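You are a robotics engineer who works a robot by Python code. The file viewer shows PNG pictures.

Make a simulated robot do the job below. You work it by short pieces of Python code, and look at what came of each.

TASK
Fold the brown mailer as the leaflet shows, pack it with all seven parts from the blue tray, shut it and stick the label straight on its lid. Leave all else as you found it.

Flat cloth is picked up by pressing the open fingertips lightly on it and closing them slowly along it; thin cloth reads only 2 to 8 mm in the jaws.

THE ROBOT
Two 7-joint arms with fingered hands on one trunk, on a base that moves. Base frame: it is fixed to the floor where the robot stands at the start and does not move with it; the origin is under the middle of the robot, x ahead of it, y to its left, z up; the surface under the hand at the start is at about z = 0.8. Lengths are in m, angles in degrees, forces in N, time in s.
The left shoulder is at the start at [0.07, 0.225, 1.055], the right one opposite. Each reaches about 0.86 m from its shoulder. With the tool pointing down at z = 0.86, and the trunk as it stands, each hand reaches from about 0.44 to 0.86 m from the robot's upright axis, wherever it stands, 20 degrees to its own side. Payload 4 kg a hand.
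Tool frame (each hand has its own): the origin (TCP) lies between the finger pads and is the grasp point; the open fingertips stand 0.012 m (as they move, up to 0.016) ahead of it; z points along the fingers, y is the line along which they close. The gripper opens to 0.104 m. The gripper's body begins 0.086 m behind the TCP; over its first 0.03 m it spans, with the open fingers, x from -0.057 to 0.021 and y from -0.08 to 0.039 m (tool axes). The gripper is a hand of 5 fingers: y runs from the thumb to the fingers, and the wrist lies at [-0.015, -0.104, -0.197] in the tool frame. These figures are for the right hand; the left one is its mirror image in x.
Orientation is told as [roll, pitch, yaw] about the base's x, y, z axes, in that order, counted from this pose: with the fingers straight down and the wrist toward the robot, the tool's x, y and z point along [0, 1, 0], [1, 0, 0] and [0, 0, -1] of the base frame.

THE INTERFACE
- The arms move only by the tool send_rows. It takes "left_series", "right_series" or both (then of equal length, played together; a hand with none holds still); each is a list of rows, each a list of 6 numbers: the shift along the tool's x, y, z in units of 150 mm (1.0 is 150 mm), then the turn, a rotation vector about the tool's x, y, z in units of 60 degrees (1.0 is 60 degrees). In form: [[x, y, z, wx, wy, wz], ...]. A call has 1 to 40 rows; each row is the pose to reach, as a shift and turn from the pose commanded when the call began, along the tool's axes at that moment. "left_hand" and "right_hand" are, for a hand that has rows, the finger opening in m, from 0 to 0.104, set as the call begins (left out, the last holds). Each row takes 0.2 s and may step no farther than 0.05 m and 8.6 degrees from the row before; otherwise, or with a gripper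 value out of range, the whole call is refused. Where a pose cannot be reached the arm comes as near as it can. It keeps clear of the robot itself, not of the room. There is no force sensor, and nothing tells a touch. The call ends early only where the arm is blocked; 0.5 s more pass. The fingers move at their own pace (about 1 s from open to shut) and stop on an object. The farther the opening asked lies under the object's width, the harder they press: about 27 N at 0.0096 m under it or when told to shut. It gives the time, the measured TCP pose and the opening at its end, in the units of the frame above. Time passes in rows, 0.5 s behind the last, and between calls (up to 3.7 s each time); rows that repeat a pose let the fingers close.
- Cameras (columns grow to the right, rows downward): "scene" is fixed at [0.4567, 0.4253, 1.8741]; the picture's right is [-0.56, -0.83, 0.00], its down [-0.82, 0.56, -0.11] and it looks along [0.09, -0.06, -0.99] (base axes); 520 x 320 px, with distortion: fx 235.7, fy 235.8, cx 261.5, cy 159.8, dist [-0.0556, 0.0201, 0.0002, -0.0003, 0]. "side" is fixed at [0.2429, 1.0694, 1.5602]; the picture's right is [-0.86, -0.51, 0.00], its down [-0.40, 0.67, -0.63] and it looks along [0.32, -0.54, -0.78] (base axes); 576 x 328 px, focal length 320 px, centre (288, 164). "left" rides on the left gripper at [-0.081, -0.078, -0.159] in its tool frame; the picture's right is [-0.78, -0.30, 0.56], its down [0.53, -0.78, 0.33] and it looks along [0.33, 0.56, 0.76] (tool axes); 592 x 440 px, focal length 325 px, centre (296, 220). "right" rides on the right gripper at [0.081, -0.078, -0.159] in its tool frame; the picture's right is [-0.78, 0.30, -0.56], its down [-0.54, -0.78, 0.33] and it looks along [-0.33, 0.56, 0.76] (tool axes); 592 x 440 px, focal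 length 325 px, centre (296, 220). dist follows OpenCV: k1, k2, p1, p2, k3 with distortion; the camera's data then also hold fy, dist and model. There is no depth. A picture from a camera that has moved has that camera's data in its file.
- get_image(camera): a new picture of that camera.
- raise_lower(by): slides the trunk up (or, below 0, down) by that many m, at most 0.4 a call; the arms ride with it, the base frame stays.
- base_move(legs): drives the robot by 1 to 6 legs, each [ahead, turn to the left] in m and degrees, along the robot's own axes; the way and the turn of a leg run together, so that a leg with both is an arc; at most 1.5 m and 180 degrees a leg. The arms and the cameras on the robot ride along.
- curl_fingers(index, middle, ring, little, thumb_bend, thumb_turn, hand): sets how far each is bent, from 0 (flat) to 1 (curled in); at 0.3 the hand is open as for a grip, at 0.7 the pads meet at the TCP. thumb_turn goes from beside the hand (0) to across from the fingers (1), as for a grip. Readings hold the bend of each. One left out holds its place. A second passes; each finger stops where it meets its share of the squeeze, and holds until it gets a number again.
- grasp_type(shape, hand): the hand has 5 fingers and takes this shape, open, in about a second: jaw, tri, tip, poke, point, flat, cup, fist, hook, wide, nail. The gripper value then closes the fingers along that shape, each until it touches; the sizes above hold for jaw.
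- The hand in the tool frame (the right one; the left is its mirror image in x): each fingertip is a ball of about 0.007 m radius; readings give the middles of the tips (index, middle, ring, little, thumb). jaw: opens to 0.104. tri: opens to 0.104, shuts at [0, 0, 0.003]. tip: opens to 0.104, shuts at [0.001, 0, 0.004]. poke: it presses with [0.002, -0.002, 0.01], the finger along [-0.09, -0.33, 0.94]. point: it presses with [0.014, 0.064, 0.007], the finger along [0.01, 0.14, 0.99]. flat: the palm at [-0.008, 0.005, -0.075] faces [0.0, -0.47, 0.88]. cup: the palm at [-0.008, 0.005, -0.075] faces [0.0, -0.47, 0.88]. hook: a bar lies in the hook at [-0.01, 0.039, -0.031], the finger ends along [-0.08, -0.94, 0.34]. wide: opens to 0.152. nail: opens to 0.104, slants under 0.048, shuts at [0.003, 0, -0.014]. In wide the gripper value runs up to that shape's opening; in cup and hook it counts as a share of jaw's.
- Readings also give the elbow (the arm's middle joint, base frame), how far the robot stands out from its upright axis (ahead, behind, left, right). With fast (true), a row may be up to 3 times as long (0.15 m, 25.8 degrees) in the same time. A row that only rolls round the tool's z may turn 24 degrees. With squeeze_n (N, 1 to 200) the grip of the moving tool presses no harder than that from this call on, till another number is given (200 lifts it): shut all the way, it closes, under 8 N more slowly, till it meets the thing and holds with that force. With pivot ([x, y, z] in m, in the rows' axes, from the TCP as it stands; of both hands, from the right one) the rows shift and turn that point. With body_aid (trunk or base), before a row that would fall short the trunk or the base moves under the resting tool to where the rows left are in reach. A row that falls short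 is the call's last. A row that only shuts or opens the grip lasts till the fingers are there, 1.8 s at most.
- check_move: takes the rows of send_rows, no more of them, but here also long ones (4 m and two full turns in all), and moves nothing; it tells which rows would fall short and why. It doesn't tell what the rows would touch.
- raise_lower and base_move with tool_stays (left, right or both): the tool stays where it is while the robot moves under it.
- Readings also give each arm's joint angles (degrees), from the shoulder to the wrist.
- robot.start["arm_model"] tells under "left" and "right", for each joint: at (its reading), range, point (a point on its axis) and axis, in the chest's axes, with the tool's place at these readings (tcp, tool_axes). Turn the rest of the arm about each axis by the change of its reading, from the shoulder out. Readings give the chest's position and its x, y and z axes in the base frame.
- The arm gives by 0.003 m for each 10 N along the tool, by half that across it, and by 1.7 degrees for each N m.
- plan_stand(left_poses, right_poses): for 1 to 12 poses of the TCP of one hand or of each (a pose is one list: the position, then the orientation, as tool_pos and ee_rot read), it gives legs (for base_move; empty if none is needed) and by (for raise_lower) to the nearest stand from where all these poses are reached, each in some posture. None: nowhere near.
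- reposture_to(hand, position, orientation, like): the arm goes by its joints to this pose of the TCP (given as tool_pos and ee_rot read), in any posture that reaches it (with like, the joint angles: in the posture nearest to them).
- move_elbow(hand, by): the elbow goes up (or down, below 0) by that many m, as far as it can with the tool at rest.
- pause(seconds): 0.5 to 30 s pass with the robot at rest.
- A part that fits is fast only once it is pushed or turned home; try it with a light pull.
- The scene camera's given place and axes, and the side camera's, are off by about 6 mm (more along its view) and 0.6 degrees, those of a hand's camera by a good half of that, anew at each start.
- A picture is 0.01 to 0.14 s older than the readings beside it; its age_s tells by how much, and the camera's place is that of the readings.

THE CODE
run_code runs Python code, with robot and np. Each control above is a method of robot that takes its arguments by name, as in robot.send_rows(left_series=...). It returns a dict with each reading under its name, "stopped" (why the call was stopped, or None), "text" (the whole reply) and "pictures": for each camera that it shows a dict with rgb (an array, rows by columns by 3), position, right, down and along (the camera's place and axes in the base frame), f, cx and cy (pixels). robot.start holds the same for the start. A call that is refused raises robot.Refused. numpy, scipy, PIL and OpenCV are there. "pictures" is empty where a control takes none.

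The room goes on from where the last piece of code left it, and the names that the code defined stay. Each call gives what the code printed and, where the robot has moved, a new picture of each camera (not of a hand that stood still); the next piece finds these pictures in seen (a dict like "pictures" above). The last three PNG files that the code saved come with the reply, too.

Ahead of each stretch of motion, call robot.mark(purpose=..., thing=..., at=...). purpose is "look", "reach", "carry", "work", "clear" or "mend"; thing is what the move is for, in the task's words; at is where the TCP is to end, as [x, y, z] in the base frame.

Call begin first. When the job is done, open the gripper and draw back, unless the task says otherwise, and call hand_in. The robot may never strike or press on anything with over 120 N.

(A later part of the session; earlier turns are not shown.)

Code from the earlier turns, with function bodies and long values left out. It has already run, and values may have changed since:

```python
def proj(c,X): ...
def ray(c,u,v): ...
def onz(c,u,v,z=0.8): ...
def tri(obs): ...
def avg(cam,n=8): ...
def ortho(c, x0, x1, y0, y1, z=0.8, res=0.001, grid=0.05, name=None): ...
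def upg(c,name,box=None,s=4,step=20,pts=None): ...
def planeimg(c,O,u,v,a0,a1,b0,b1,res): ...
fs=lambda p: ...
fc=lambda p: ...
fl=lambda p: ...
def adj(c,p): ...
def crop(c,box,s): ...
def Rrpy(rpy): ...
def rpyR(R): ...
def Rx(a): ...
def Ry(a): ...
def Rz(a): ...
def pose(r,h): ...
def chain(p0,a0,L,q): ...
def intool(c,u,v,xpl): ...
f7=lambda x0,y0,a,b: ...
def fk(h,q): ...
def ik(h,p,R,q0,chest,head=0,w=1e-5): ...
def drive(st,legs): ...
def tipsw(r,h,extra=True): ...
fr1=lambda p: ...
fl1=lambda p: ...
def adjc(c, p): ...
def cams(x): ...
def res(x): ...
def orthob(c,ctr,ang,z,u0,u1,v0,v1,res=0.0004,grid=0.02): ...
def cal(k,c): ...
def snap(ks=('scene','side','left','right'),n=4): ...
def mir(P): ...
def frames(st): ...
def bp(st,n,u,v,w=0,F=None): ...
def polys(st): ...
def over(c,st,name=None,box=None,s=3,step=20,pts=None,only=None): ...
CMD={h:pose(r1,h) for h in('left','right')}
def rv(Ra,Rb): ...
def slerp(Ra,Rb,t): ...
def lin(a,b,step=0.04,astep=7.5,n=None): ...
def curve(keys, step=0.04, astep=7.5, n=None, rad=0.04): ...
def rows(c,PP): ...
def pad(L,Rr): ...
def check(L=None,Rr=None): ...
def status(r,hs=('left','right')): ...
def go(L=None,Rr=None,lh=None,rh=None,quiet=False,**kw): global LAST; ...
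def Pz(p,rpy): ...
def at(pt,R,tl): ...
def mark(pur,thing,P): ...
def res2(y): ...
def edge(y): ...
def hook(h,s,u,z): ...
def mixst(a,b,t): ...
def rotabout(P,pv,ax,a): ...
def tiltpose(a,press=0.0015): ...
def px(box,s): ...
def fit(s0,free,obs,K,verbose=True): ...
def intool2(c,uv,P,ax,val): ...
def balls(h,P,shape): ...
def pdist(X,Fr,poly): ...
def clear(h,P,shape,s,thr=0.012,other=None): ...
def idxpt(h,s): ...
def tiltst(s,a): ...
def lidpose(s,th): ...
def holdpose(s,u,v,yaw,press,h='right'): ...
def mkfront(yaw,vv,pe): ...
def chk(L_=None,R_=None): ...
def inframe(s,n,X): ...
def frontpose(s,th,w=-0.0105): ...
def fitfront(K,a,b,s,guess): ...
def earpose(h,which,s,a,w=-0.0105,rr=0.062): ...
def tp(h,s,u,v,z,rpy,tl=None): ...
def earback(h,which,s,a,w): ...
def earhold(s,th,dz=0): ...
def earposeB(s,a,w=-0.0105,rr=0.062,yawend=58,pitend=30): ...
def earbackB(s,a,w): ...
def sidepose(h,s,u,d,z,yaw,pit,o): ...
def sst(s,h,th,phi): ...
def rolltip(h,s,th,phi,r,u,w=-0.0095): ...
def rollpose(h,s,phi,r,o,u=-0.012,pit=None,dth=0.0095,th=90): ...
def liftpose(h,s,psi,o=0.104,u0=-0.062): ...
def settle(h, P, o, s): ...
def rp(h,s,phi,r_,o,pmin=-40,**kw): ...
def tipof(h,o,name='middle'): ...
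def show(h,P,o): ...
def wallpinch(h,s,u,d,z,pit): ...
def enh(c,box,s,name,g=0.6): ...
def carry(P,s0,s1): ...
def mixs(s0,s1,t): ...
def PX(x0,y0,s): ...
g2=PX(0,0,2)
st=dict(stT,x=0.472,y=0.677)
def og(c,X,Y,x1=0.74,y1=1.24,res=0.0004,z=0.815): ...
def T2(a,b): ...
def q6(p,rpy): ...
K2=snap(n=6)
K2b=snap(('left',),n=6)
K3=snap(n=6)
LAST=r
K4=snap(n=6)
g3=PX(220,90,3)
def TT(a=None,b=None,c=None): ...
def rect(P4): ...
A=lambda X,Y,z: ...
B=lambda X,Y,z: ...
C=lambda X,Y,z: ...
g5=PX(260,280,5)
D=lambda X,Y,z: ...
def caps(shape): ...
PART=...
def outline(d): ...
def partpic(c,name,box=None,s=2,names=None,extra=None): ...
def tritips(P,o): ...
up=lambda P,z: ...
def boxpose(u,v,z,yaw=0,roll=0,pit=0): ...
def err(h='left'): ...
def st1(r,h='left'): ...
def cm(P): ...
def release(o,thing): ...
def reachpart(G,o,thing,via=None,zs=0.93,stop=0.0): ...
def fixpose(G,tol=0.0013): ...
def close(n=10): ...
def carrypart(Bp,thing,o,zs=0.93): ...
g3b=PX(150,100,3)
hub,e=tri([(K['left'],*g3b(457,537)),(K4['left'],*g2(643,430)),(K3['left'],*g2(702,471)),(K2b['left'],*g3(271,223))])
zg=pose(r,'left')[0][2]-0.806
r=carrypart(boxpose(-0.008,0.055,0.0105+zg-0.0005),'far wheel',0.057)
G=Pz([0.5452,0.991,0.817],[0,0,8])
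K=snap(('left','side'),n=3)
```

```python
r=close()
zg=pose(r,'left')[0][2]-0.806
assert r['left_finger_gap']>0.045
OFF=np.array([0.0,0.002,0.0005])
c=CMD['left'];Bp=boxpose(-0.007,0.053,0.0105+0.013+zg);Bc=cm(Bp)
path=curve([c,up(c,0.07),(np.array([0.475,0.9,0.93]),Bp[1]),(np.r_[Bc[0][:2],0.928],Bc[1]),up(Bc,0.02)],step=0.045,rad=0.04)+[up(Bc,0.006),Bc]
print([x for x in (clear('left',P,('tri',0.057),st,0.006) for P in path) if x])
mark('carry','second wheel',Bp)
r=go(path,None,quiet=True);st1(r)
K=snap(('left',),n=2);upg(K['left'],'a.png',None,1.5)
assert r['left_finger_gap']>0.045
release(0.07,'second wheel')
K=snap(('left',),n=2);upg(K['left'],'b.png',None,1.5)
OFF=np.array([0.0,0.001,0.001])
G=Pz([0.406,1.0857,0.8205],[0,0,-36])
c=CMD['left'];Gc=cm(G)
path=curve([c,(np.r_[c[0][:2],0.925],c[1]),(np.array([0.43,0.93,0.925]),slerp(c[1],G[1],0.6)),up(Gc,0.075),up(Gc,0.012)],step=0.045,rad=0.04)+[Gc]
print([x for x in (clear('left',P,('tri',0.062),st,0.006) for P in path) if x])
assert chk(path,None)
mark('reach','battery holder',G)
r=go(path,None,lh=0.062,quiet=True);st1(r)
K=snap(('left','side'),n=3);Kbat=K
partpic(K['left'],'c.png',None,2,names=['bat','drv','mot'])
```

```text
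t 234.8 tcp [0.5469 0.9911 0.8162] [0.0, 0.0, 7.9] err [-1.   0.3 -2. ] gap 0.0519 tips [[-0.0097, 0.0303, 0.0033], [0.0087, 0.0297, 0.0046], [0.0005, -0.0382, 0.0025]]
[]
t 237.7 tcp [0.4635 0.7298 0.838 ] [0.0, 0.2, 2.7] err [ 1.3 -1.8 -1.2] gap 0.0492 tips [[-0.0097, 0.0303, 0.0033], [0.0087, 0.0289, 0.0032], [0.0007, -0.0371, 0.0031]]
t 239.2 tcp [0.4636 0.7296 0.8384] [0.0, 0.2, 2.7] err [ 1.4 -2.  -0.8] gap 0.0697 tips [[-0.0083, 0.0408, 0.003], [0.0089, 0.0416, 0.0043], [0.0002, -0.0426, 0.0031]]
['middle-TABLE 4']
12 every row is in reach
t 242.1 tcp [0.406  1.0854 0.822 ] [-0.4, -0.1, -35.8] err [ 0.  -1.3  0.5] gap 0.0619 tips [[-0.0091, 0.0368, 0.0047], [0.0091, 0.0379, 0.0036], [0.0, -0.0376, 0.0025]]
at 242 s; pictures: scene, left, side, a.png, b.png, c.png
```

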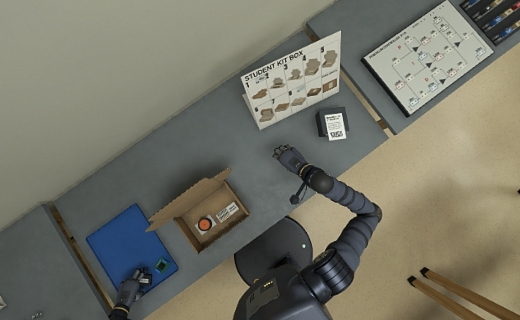

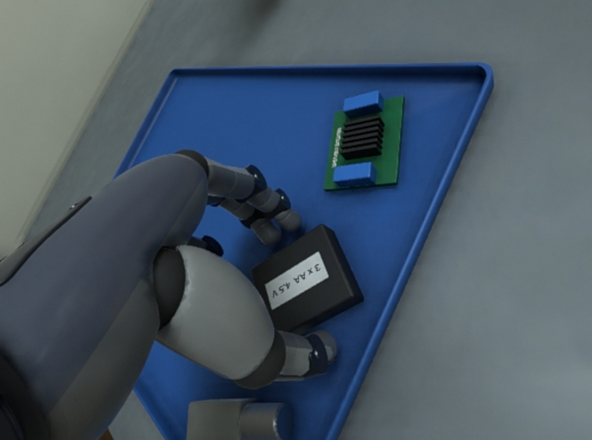

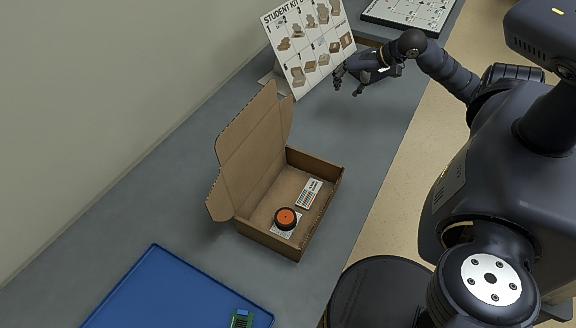

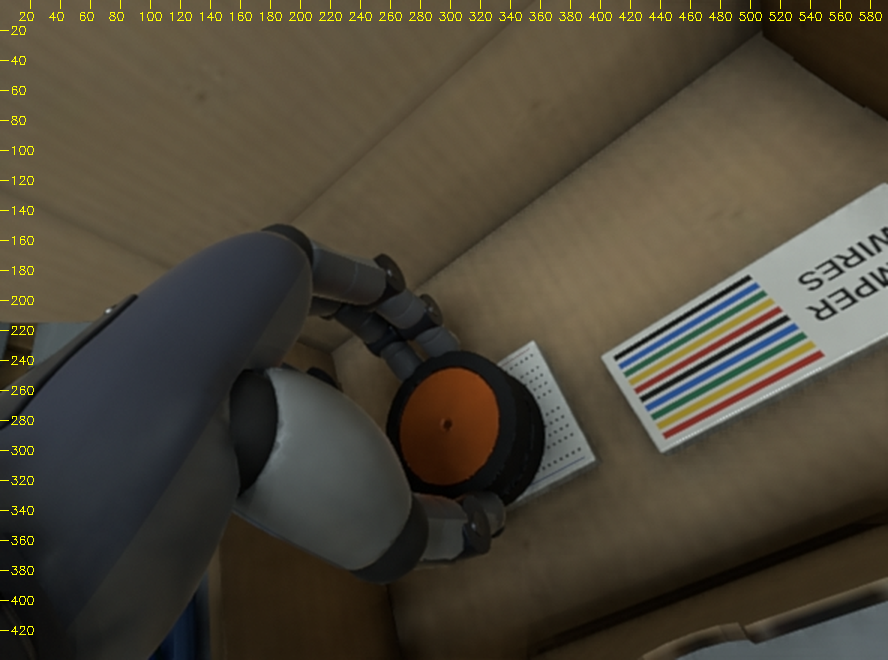

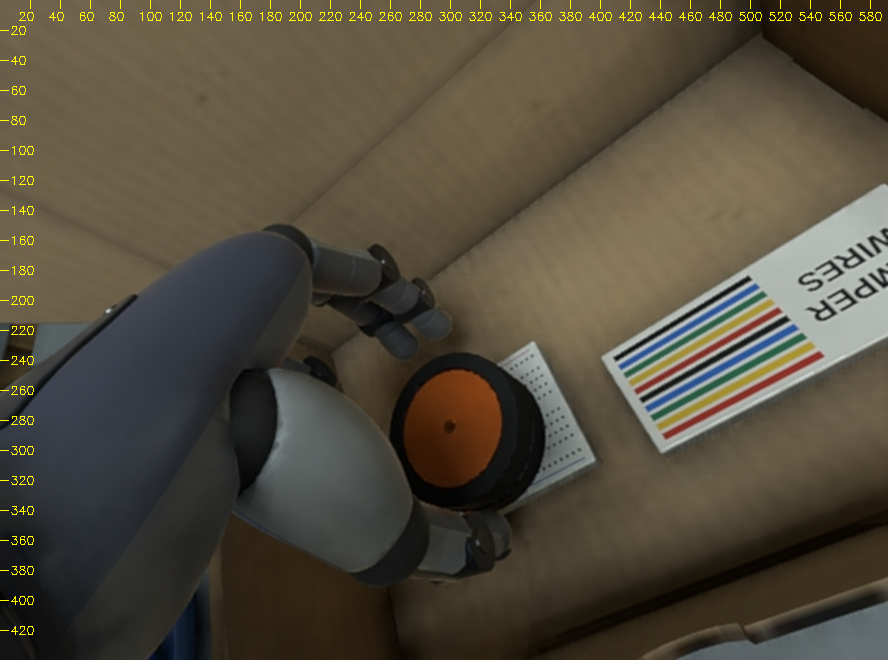

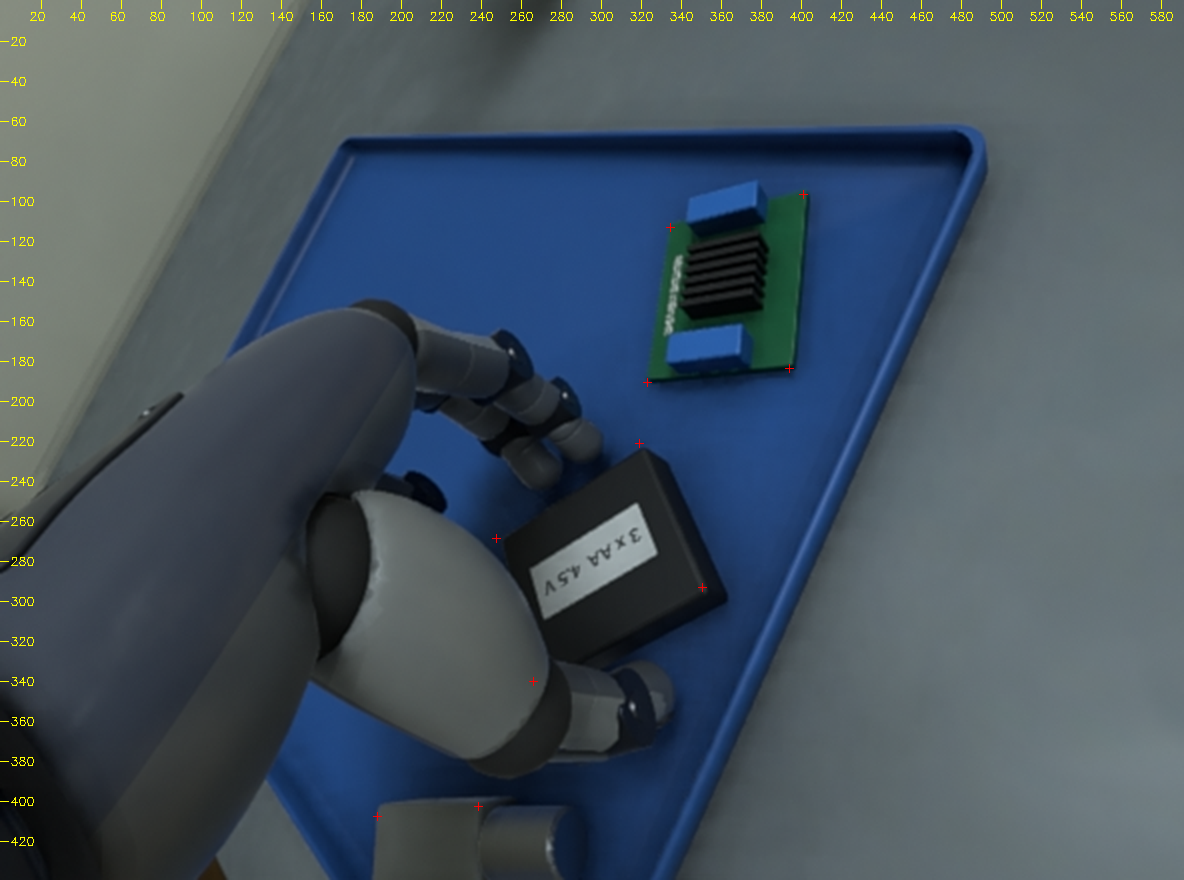

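```python
c=up(CMD['left'],-0.0025)
r=go([c]*4,None,lh=0.0,squeeze_n=12,quiet=True);st1(r)
assert 0.036<r['left_finger_gap']<0.05
zg=pose(r,'left')[0][2]-0.806
OFF=np.array([0.0,0.0015,0.0005])
Bp=boxpose(0.026,-0.052,zg,yaw=-90);Bc=cm(Bp)
print(clear('left',Bp,('tri',0.06),st,0.02))
path=curve([c,up(c,0.07),(np.array([0.445,0.9,0.93]),slerp(c[1],Bp[1],0.45)),(np.r_[Bc[0][:2]+[-0.008,0],0.93],Bc[1]),up(Bc,0.02)],step=0.045,rad=0.04)+[up(Bc,0.006),Bc]
print([x for x in (clear('left',P,('tri',0.046),st,0.008) for P in path[:-2]) if x])
assert chk(path,None)
mark('carry','battery holder',Bp)
r=go(path,None,quiet=True);st1(r)
K=snap(('left','side'),n=2);upg(K['left'],'a.png',None,1.5)
enh(Kbat['left'],(310,70,420,200),8,'b.png',0.5)
enh(K2b['left'],(390,250,480,335),11,'c.png',0.5)
```

```text
t 243.4 tcp [0.4068 1.0854 0.8212] [-0.3, -0.1, -35.8] err [ 0.8 -1.3  2.2] gap 0.0433 tips [[-0.0098, 0.0279, 0.0034], [0.0078, 0.0276, 0.0036], [-0.0002, -0.0299, 0.0028]]
index-base+ 1, middle-base+ 0, thumb-base+ 1, palm-back+ 17, little-back+ 9, palm-lid+ 6, wrist-lid+ 5, little-lid+ 8, wrist-tuck+ 15, middle-ebR+ 18, middle-innR- 13, middle-TABLE 2
['palm-lid+ 7, wrist-lid+ 6, wrist-tuck+ 8']
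16 every row is in reach
t 247.0 tcp [0.5005 0.6269 0.8199] [-0.1, -0.3, -86.9] err [-0.2 -1.  -0.8] gap 0.0417 tips [[-0.0098, 0.0279, 0.0034], [0.0094, 0.0277, 0.0043], [-0.0002, -0.0299, 0.0028]]
at 247 s; pictures: scene, left, side, a.png, b.png, c.png
```

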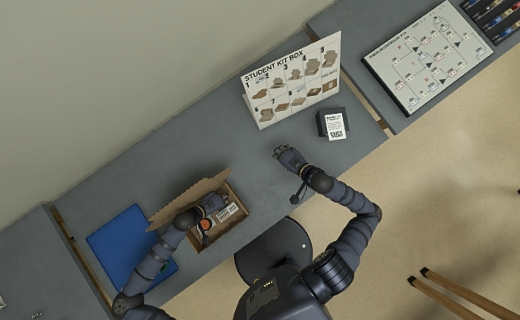

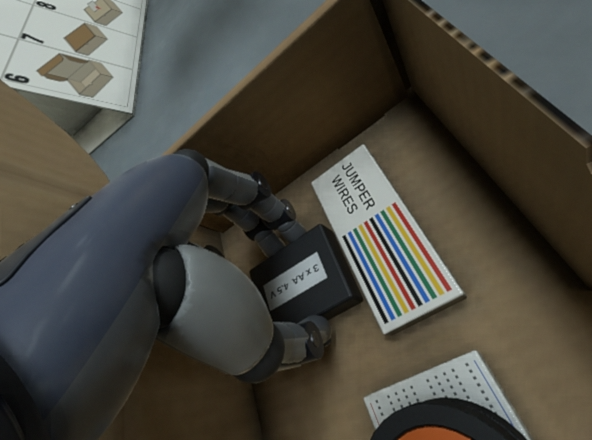

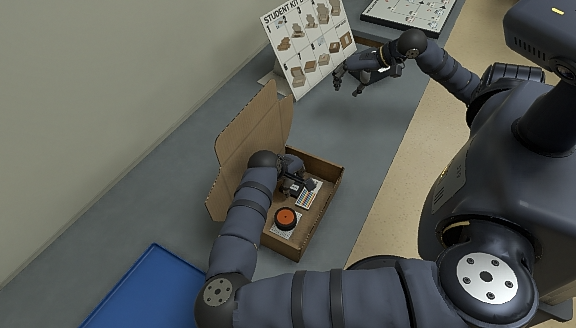

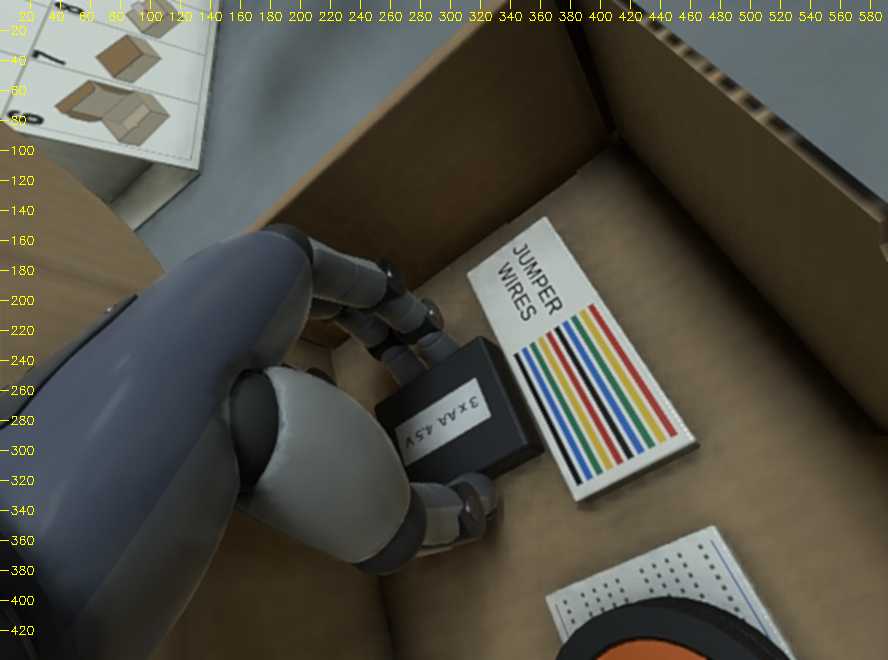

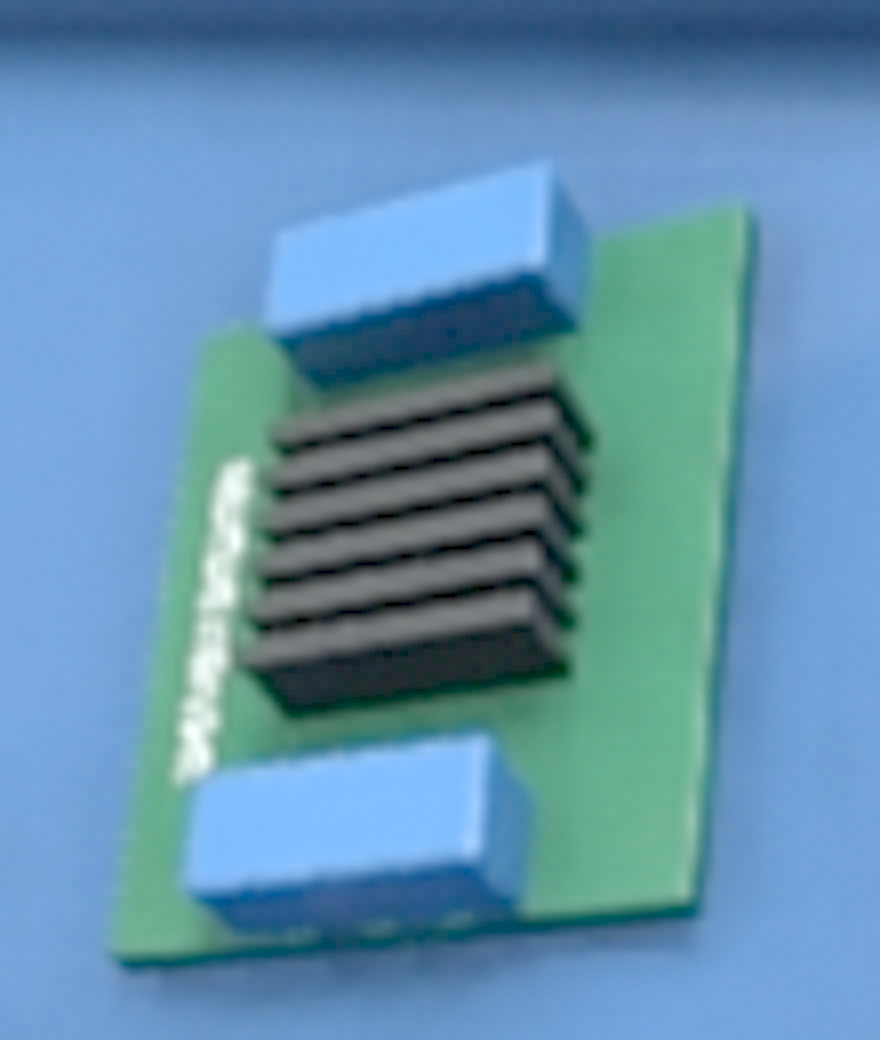

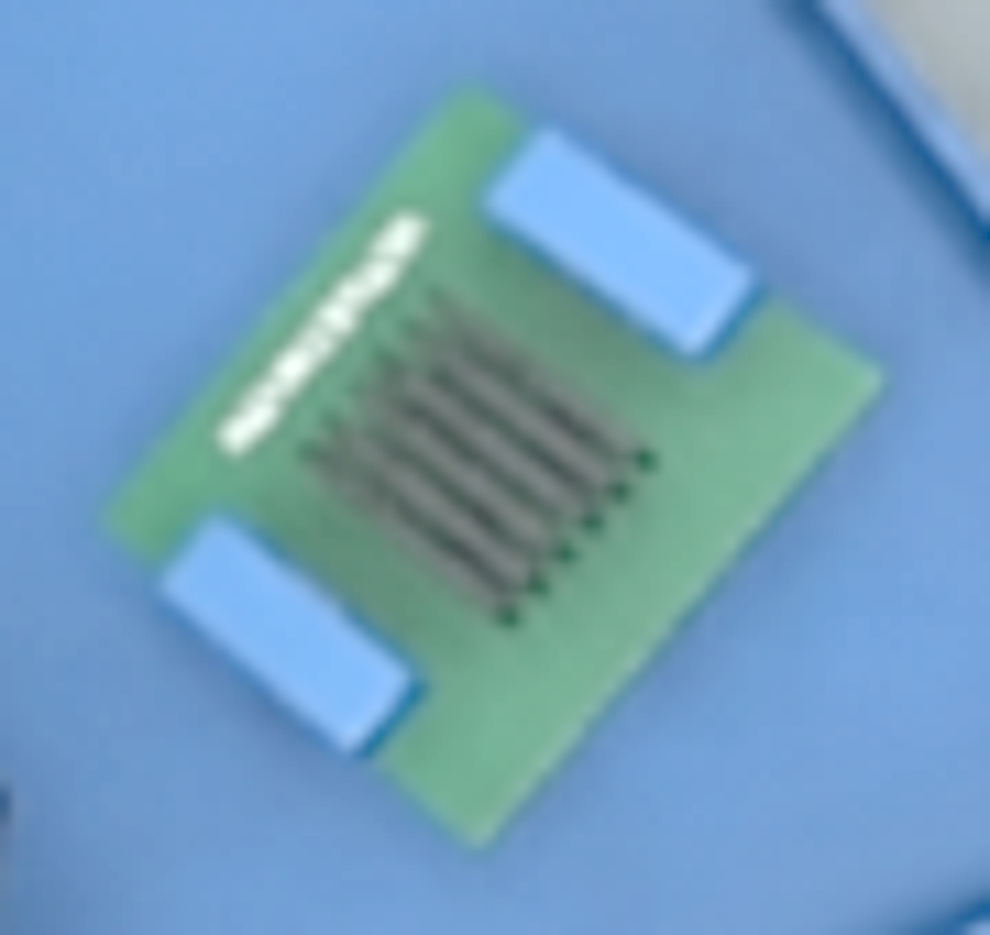

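```python
ga=PX(310,70,8);gb=PX(390,250,11)
Q={}
for nm,a,b in [('tR out near',(550,162),(750,275)),('tR in near',(543,268),(690,350)),('tR out far',(281,232),(548,127)),('tL in near',(490,738),(412,680)),('tL out near',(480,868),(345,750)),('tL out far',(186,893),(160,587)),
  ('hs R near',(550,368),(637,455)),('hs L near',(527,610),(500,612)),('hs R far',(272,435),(432,290)),('hs L far',(243,662),(298,455)),('pcb RN',(745,203),(884,375)),('pcb LN',(695,902),(478,850)),('pcb LF',(112,953),(100,515)),('pcb RF',(205,335),(468,82))]:
    p,e=tri([(Kbat['left'],*ga(*a)),(K2b['left'],*gb(*b))]);Q[nm]=p;print(nm,p.round(4),np.round(e,4))
upg(Kbat['left'],'a.png',(320,50,510,130),7)
for uv in [(360,79),(400,80),(440,81)]: print('floor edge',onz(Kbat['left'],*uv,0.806).round(4))
for uv in [(360,68.5),(400,68),(440,67.5)]: print('rim',onz(Kbat['left'],*uv,0.816).round(4))
upg(Kbat['left'],'b.png',(170,380,310,440),8)
```

```text
tR out near [0.4165 0.9598 0.8208] [0.0006 0.0006]
tR in near [0.4132 0.9682 0.8198] [0.0006 0.0006]
tR out far [0.4379 0.9679 0.8208] [0.0005 0.0005]
tL in near [0.3977 1.0061 0.8211] [0.0004 0.0004]
tL out near [0.3949 1.0151 0.8194] [0.0006 0.0006]
tL out far [0.4162 1.0234 0.8205] [0.0004 0.0004]
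hs R near [0.4067 0.9774 0.822 ] [0.0003 0.0003]
hs L near [0.3998 0.9959 0.8208] [0.0003 0.0003]
hs R far [0.4293 0.9855 0.8204] [0.0006 0.0006]
hs L far [0.4211 1.0048 0.821 ] [0.0006 0.0006]
pcb RN [0.4054 0.9552 0.8106] [0.0005 0.0005]
pcb LN [0.3833 1.0103 0.8101] [0.0006 0.0006]
pcb LF [0.4278 1.0273 0.8104] [0.0005 0.0005]
pcb RF [0.4488 0.9726 0.8114] [0.0005 0.0005]
floor edge [0.4461 0.942  0.806 ]
floor edge [0.4148 0.9413 0.806 ]
floor edge [0.3885 0.9408 0.806 ]
rim [0.4417 0.9411 0.816 ]
rim [0.412  0.9401 0.816 ]
rim [0.387  0.9393 0.816 ]
at 247 s; pictures: a.png, b.png
```

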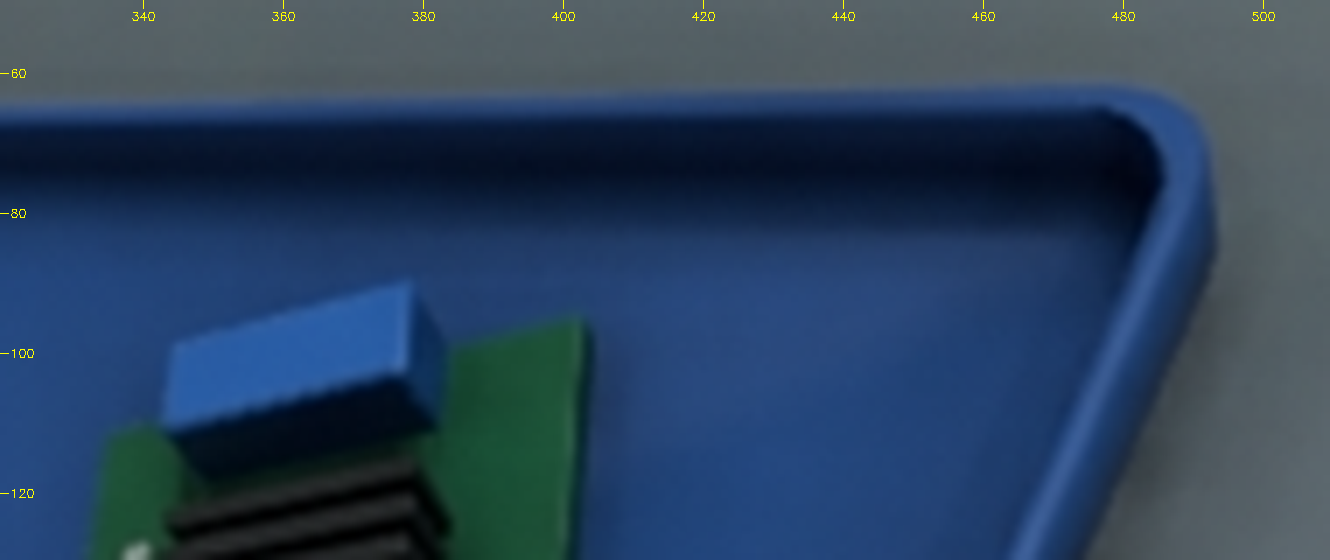

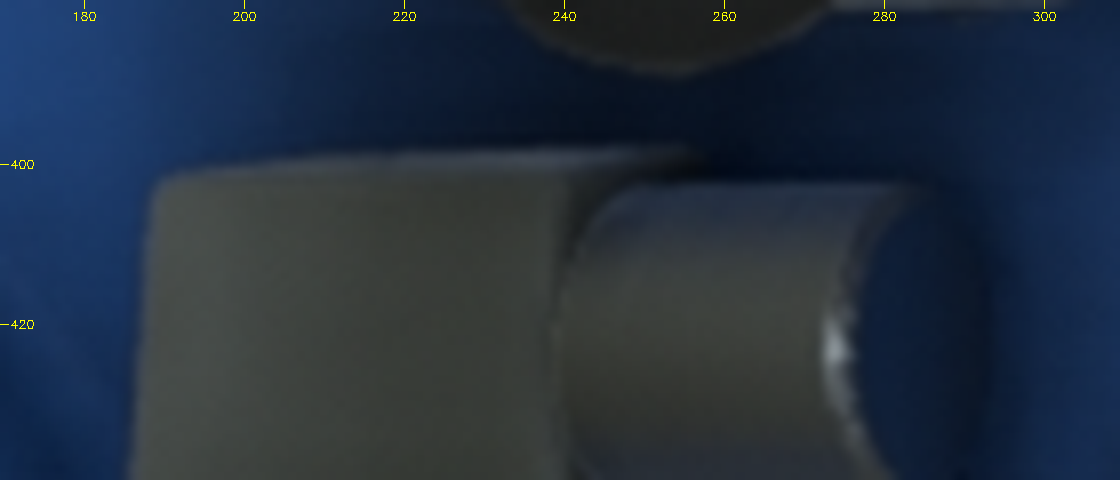

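```python
pn,e=tri([(Kbat['left'],239.5,402.5),(K2['left'],*g5(250,424))]);print(pn,e)
zt=pn[2]
pf=onz(Kbat['left'],188.8,402.3,zt);pl=onz(K2['left'],*g5(217,498),zt);print(pf,pl,np.linalg.norm(pf-pn),np.linalg.norm(pl-pn))
ax=(pf-pn)/np.linalg.norm(pf-pn);hd=np.degrees(np.arctan2(ax[1],ax[0]));W=abs(np.cross(ax,pl-pn)[2]);print(hd,W)
cg=pn+ax*0.014+np.array([-ax[1],ax[0],0])*W/2
g15=PX(0,0,1.5)
pk=[inframe(st,'base',onz(K['left'],*g15(*p),0.818)) for p in ((545,217),(697,443),(577,500),(468,273))];print(np.round(pk,4),rect(pk))
PART['mot']=dict(c=(pn+pf)[:2]/2+np.array([-ax[1],ax[0]])*W/2,hd=hd,L=np.linalg.norm(pf-pn),W=W,top=zt)
release(0.058,'battery holder')
G=Pz([cg[0],cg[1],0.8215],[0,0,hd-90]);print(G[0],[p.round(4) for p in tritips(G,0.038)])
OFF=np.array([0.0,0.001,0.0])
c=CMD['left'];Gc=cm(G)
path=curve([c,(np.r_[c[0][:2]+[-0.008,0],0.925],c[1]),(np.array([0.44,0.9,0.925]),slerp(c[1],G[1],0.5)),up(Gc,0.075),up(Gc,0.014)],step=0.045,rad=0.04)+[Gc]
print([x for x in (clear('left',P,('tri',0.058),st,0.006) for P in path[:-1]) if x])
assert chk(path,None)
mark('reach','gear motor',G)
r=go(path[:3],None,quiet=True)
r=go(path[3:],None,lh=0.038,quiet=True);st1(r)
K=snap(('left','side'),n=3)
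partpic(K['left'],'a.png',None,2,names=['drv','mot'])
over(K['side'],None,'b.png',(220,130,360,280),6)
```

```text
[0.40064967 1.15782806 0.82616025] [0.0007, 0.0007]
[0.43342194 1.18106251 0.82616025] [0.38901843 1.17332987 0.82616025] 0.04017288715028951 0.019380191552718966
35.33537745899373 0.019373136178957206
[[-0.0461 -0.106   0.013 ]
 [-0.0477 -0.0061  0.013 ]
 [-0.0088 -0.0065  0.013 ]
 [-0.0075 -0.106   0.013 ]] (array([-0.0275, -0.0562]), np.float64(0.0997), np.float64(90.8), np.float64(0.0388), np.float64(-0.3))
t 248.5 tcp [0.5006 0.6269 0.8196] [-0.1, -0.3, -86.9] err [-0.1 -1.  -1.1] gap 0.0574 tips [[-0.0094, 0.0364, 0.0037], [0.0092, 0.0357, 0.0041], [-0.0001, -0.0373, 0.0033]]
[0.40646827 1.17382724 0.8215    ] [array([0.4142, 1.1474, 0.8185]), array([0.4288, 1.1578, 0.8175]), array([0.3909, 1.1959, 0.8185])]
[]
17 every row is in reach
t 252.9 tcp [0.4047 1.1729 0.8207] [-0.2, 0.0, -54.6] err [-1.8 -1.9 -0.8] gap 0.0381 tips [[-0.0085, 0.0265, 0.0037], [0.009, 0.025, 0.0042], [-0.0003, -0.0266, 0.003]]
at 253 s; pictures: scene, left, side, a.png, b.png
```

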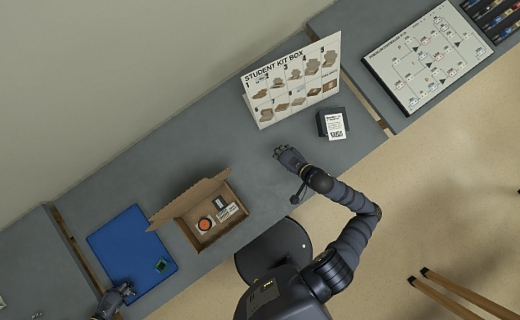

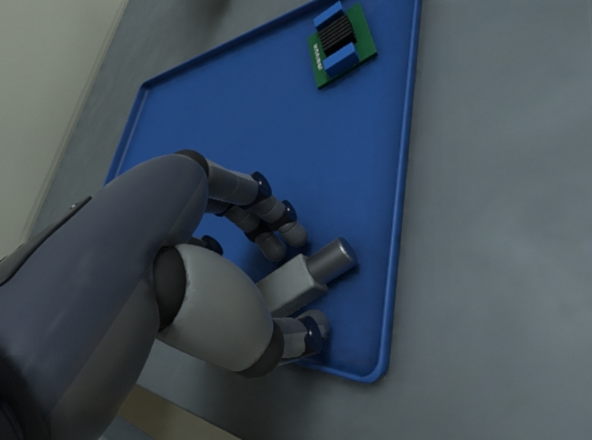

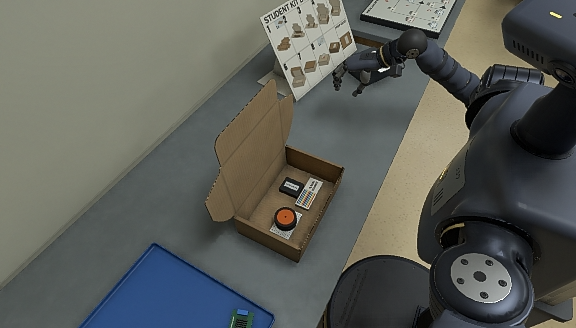

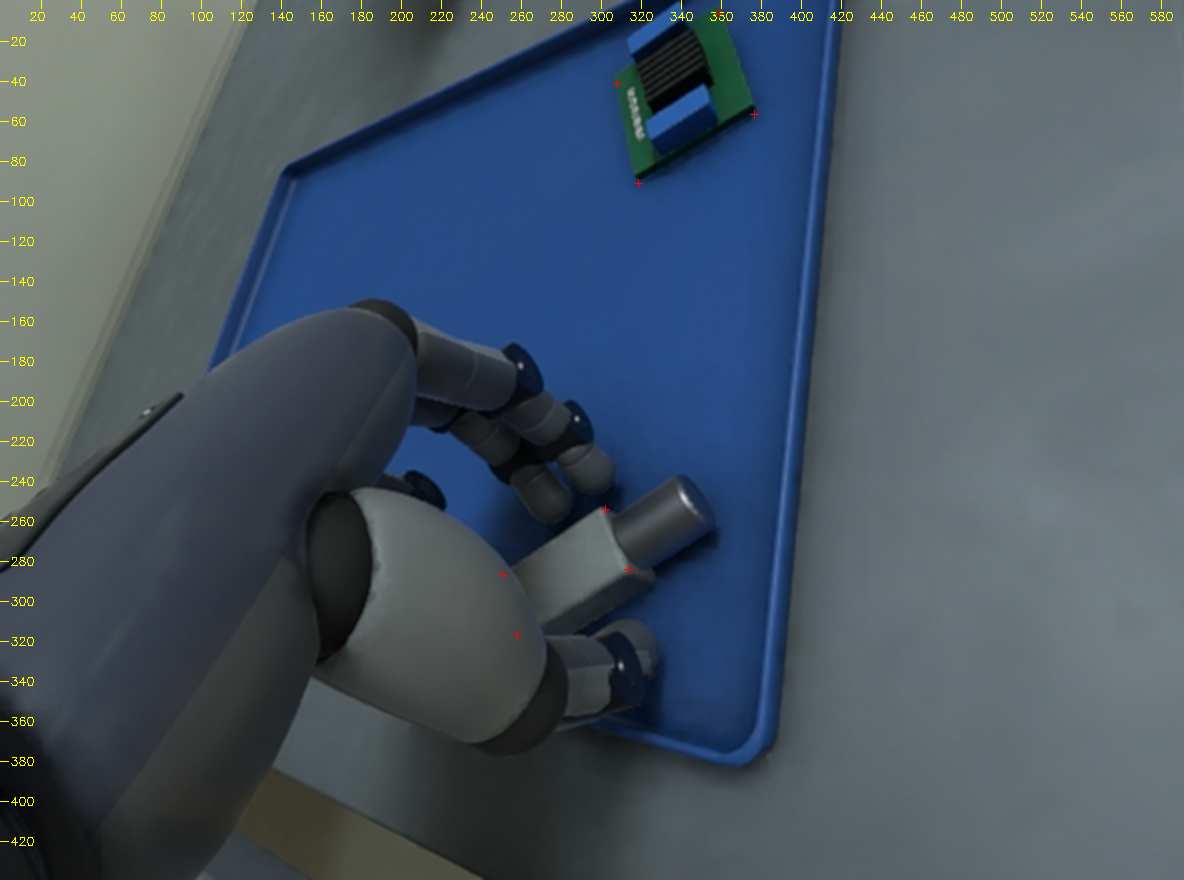

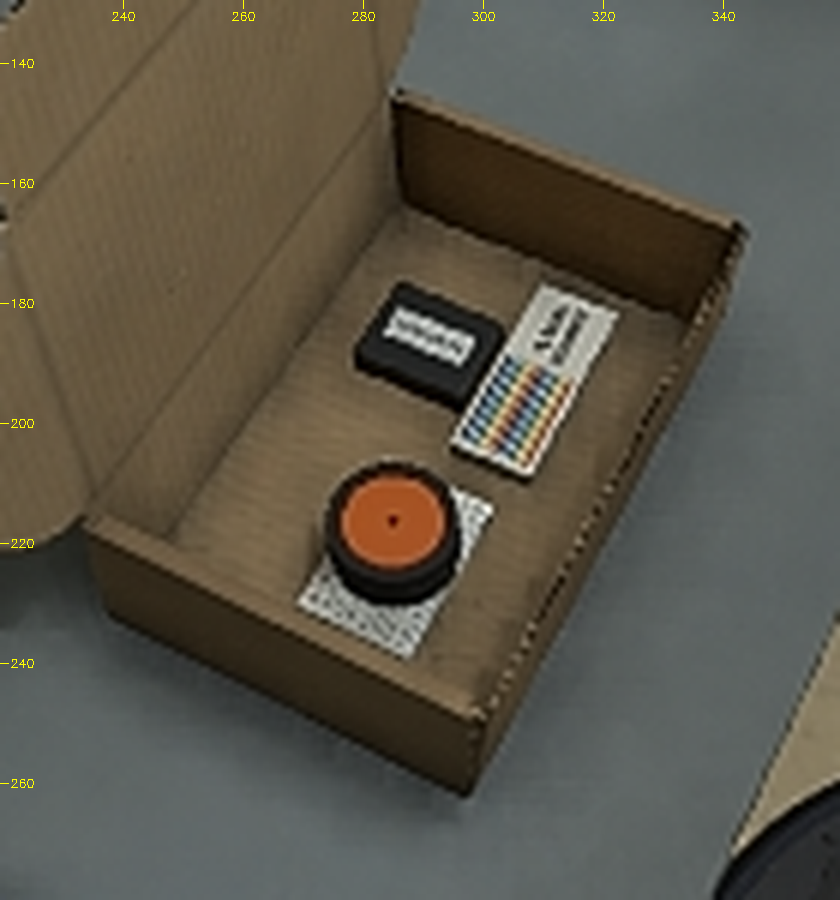

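```python
c=(CMD['left'][0]+[0.0017,0.0012,0.0],CMD['left'][1])
r=go([c]*4,None,lh=0.0,squeeze_n=10,quiet=True);st1(r)
assert 0.011<r['left_finger_gap']<0.024
zg=pose(r,'left')[0][2]-0.806
OFF=np.array([0.0,0.002,0.0003])
Bp=boxpose(-0.0275,-0.055,0.013+zg);Bc=cm(Bp)
path=curve([c,up(c,0.07),(np.array([0.44,0.9,0.93]),slerp(c[1],Bp[1],0.55)),(np.r_[Bc[0][:2],0.93],Bc[1]),up(Bc,0.02)],step=0.045,rad=0.04)+[up(Bc,0.006),Bc]
print([x for x in (clear('left',P,('tri',0.02),st,0.008) for P in path[:-2]) if x])
assert chk(path,None)
mark('carry','gear motor',Bp)
r=go(path,None,quiet=True);st1(r)
assert r['left_finger_gap']>0.011
release(0.034,'gear motor')
K=snap(('left',),n=2);upg(K['left'],'a.png',None,1.5)
cd=(Q['tR out near']+Q['tR out far']+Q['tL out near']+Q['tL out far'])/4
dv=(Q['tR out near']+Q['tR out far']-Q['tL out near']-Q['tL out far'])/2;yw=np.degrees(np.arctan2(dv[1],dv[0]));print(cd,yw,np.linalg.norm(dv))
e_=dv/np.linalg.norm(dv);G=Pz(np.r_[(cd-0.0015*e_+0.001*np.array([-e_[1],e_[0],0]))[:2],0.8185],[0,0,yw]);print([p.round(4) for p in tritips(G,0.068)])
OFF=np.array([0.0,0.001,0.0])
c=CMD['left'];Gc=cm(G)
path=curve([c,(np.r_[c[0][:2],0.925],c[1]),(np.array([0.43,0.86,0.925]),slerp(c[1],G[1],0.7)),up(Gc,0.085),up(Gc,0.02)],step=0.045,rad=0.035)
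print([x for x in (clear('left',P,('tri',0.068),st,0.006) for P in path) if x])
assert chk(path,None)
mark('reach','motor driver board',G)
r=go(path[:2],None,quiet=True)
r=go(path[2:],None,lh=0.068,quiet=True);st1(r)
K=snap(('left','side'),n=3)
upg(K['left'],'b.png',(200,160,420,400),4.5,20,proj(K['left'],np.array(list(Q.values())+[p*[1,1,0]+[0,0,0.8145] for p in tritips(G,0.068)])))
over(K['side'],None,'c.png',(220,130,360,280),6)
```

```text
t 254.2 tcp [0.4076 1.1741 0.8211] [-0.2, 0.1, -54.6] err [-0.6 -1.9 -0.4] gap 0.0188 tips [[-0.0093, 0.016, 0.0039], [0.0088, 0.0159, 0.0038], [0.0006, -0.017, 0.003]]
[]
18 every row is in reach
t 258.2 tcp [0.4458 0.6208 0.8334] [-0.2, 0.1, 2.9] err [-1.6 -1.8  0. ] gap 0.0174 tips [[-0.0087, 0.0165, 0.0042], [0.0088, 0.0159, 0.0038], [-0.0007, -0.017, 0.0024]]
t 259.7 tcp [0.4457 0.6209 0.8335] [-0.2, 0.1, 2.9] err [-1.7 -1.7  0.1] gap 0.0333 tips [[-0.0088, 0.0243, 0.0033], [0.0097, 0.0241, 0.004], [-0.0005, -0.0248, 0.0028]]
[0.41636778 0.99154478 0.8203607 ] -68.60214628947162 0.05950917582887704
[array([0.4233, 0.9518, 0.8155]), array([0.4401, 0.9584, 0.8145]), array([0.4014, 1.0324, 0.8155])]
[]
13 every row is in reach
t 263.5 tcp [0.4172 0.9912 0.8394] [-0.1, 0.4, -68.5] err [ 0.4 -3.1  0.9] gap 0.0668 tips [[-0.0099, 0.0413, 0.004], [0.0093, 0.0414, 0.0042], [-0.0001, -0.042, 0.0026]]
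at 264 s; pictures: scene, left, side, a.png, b.png, c.png
```

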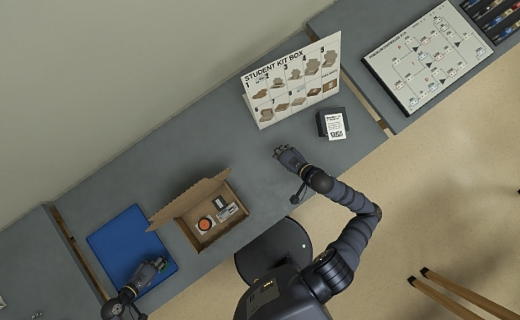

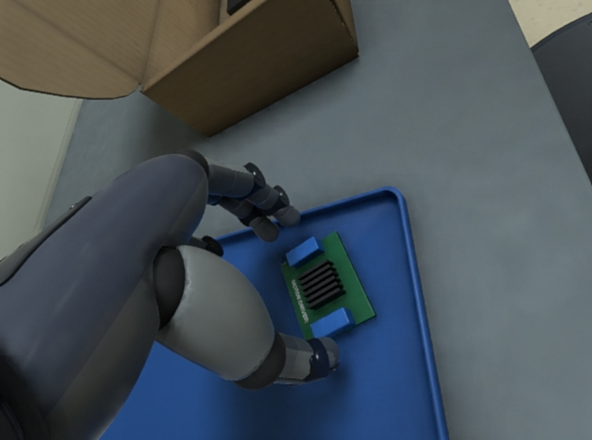

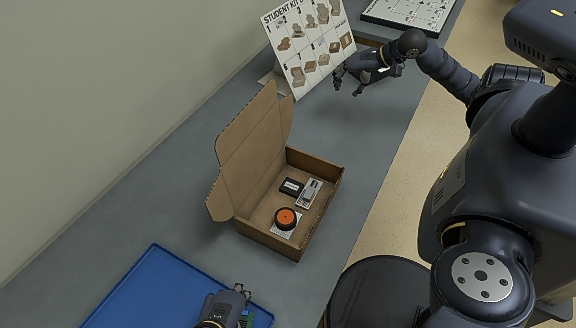

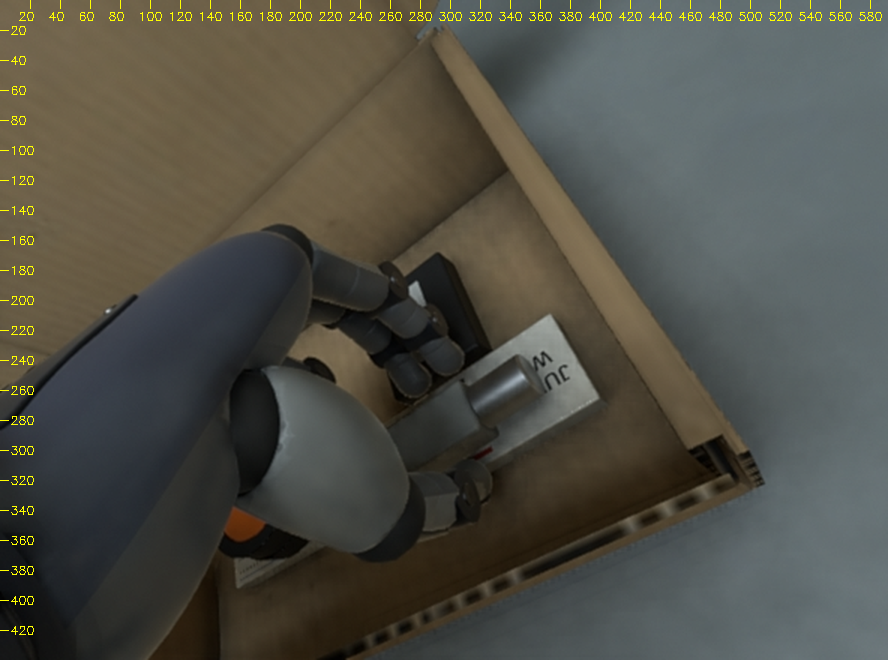

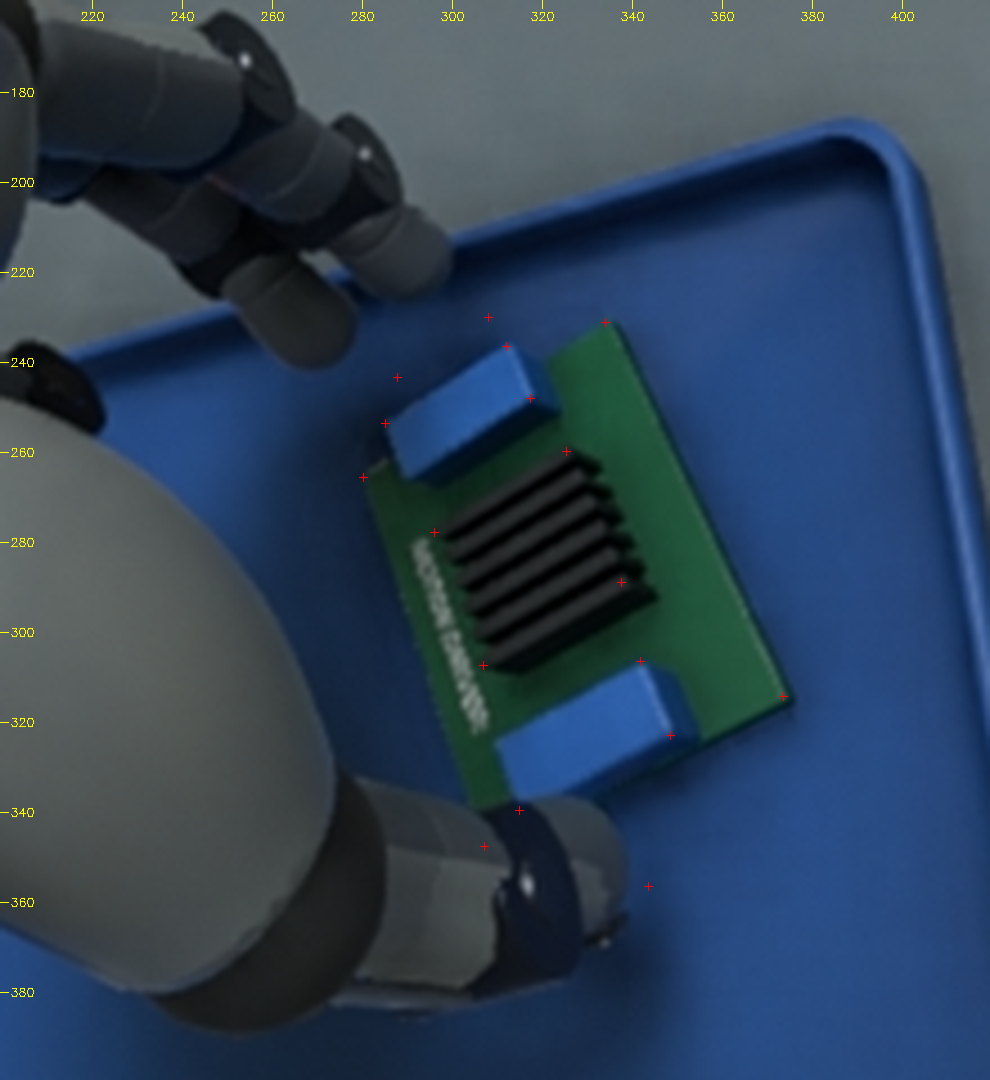

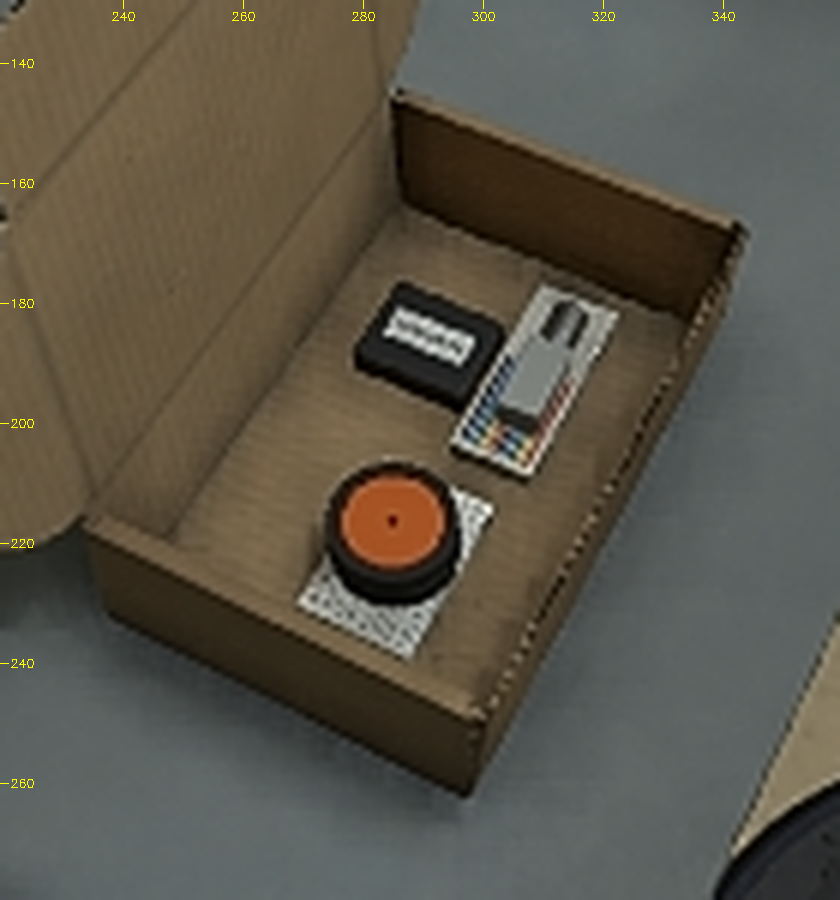

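```python
import inspect
Gc=(G[0]-err(),G[1])
mark('reach','motor driver board',G)
r=go(lin(CMD['left'],Gc,n=2),None,quiet=True);st1(r)
pz=pose(LAST,'left')[0]
print(pz-G[0])
if pz[2]<0.821:
    close()
    print(LAST['left_fingertips'])
```

```text
t 264.4 tcp [0.4144 0.9953 0.8171] [-0.2, 0.4, -68.5] err [-1.9 -1.1 -0.5] gap 0.0668 tips [[-0.0099, 0.0413, 0.004], [0.0093, 0.0414, 0.0042], [-0.0001, -0.042, 0.0026]]
[-0.00235155  0.00199397 -0.0014    ]
t 265.7 tcp [0.4144 0.9957 0.8172] [-0.1, 0.4, -68.5] err [-1.9 -0.7 -0.4] gap 0.055 tips [[-0.0084, 0.0332, 0.0042], [0.0093, 0.0339, 0.0029], [-0.0001, -0.0361, 0.0028]]
[[-0.0084, 0.0332, 0.0042], [0.0093, 0.0339, 0.0029], [0.025, -0.0069, -0.0603], [0.0361, -0.0071, -0.0655], [-0.0001, -0.0361, 0.0028]]
at 266 s; pictures: scene, left, side
```

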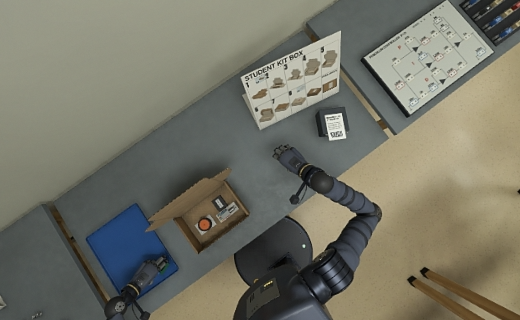

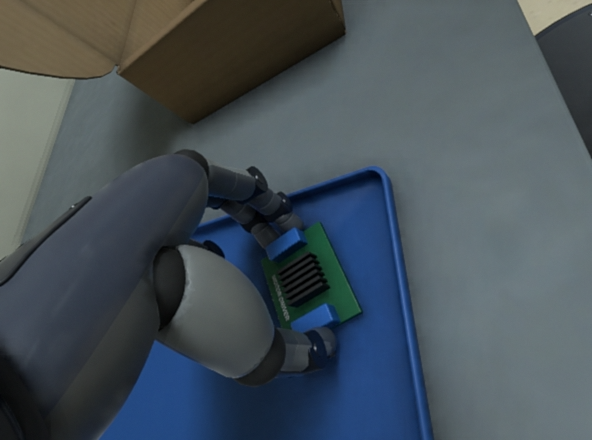

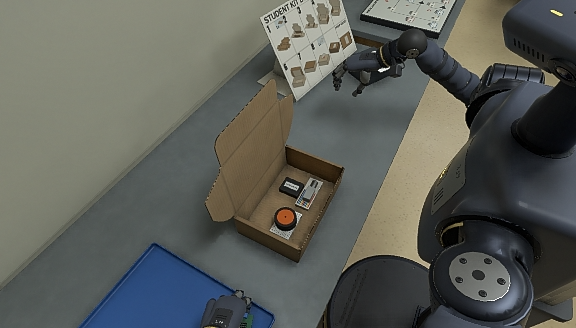

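```python
zg=pose(LAST,'left')[0][2]-0.806
Bp=boxpose(0.026,-0.049,0.0165+zg+0.0005,yaw=-90)
c=CMD['left'];Bc=cm(Bp);back=-0.008*np.array([np.cos(np.radians(3)),np.sin(np.radians(3)),0])
path=curve([c,up(c,0.06),(np.array([0.46,0.90,0.935]),slerp(c[1],Bp[1],0.6)),(np.r_[(Bc[0]+back)[:2],0.93],Bc[1]),(Bc[0]+back*0.3+[0,0,0.03],Bc[1])],step=0.045,rad=0.04)+[up(Bc,0.010)]
for P in path: print(P[0].round(3),clear('left',P,('tri',0.055),st,0.008))
print(clear('left',Bc,('tri',0.072),st,0.012))
ok=chk(path,None)
if ok:
    mark('carry','motor driver board',Bp)
    r=go(path,None,quiet=True);st1(r)
```

```text
[0.417 0.995 0.859] 
[0.427 0.973 0.891] 
[0.442 0.94  0.911] 
[0.456 0.905 0.928] 
[0.464 0.865 0.934] 
[0.469 0.824 0.934] 
[0.474 0.782 0.933] 
[0.479 0.741 0.932] 
[0.484 0.7   0.931] 
[0.489 0.659 0.93 ] 
[0.495 0.631 0.904] 
[0.498 0.63  0.863] 
[0.501 0.63  0.843] palm-lid+ 7, wrist-lid+ 6, wrist-tuck+ 8
little-back+ 10, palm-lid+ 7, wrist-lid+ 6, little-lid+ 9, wrist-tuck+ 10
13 every row is in reach
t 268.8 tcp [0.5027 0.6272 0.8448] [-0.3, -0.1, -86.9] err [ 2.2 -3.2  1.6] gap 0.0546 tips [[-0.0084, 0.0332, 0.0042], [0.0093, 0.034, 0.004], [-0.0013, -0.0363, 0.0032]]
at 269 s; pictures: scene, left, side
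```

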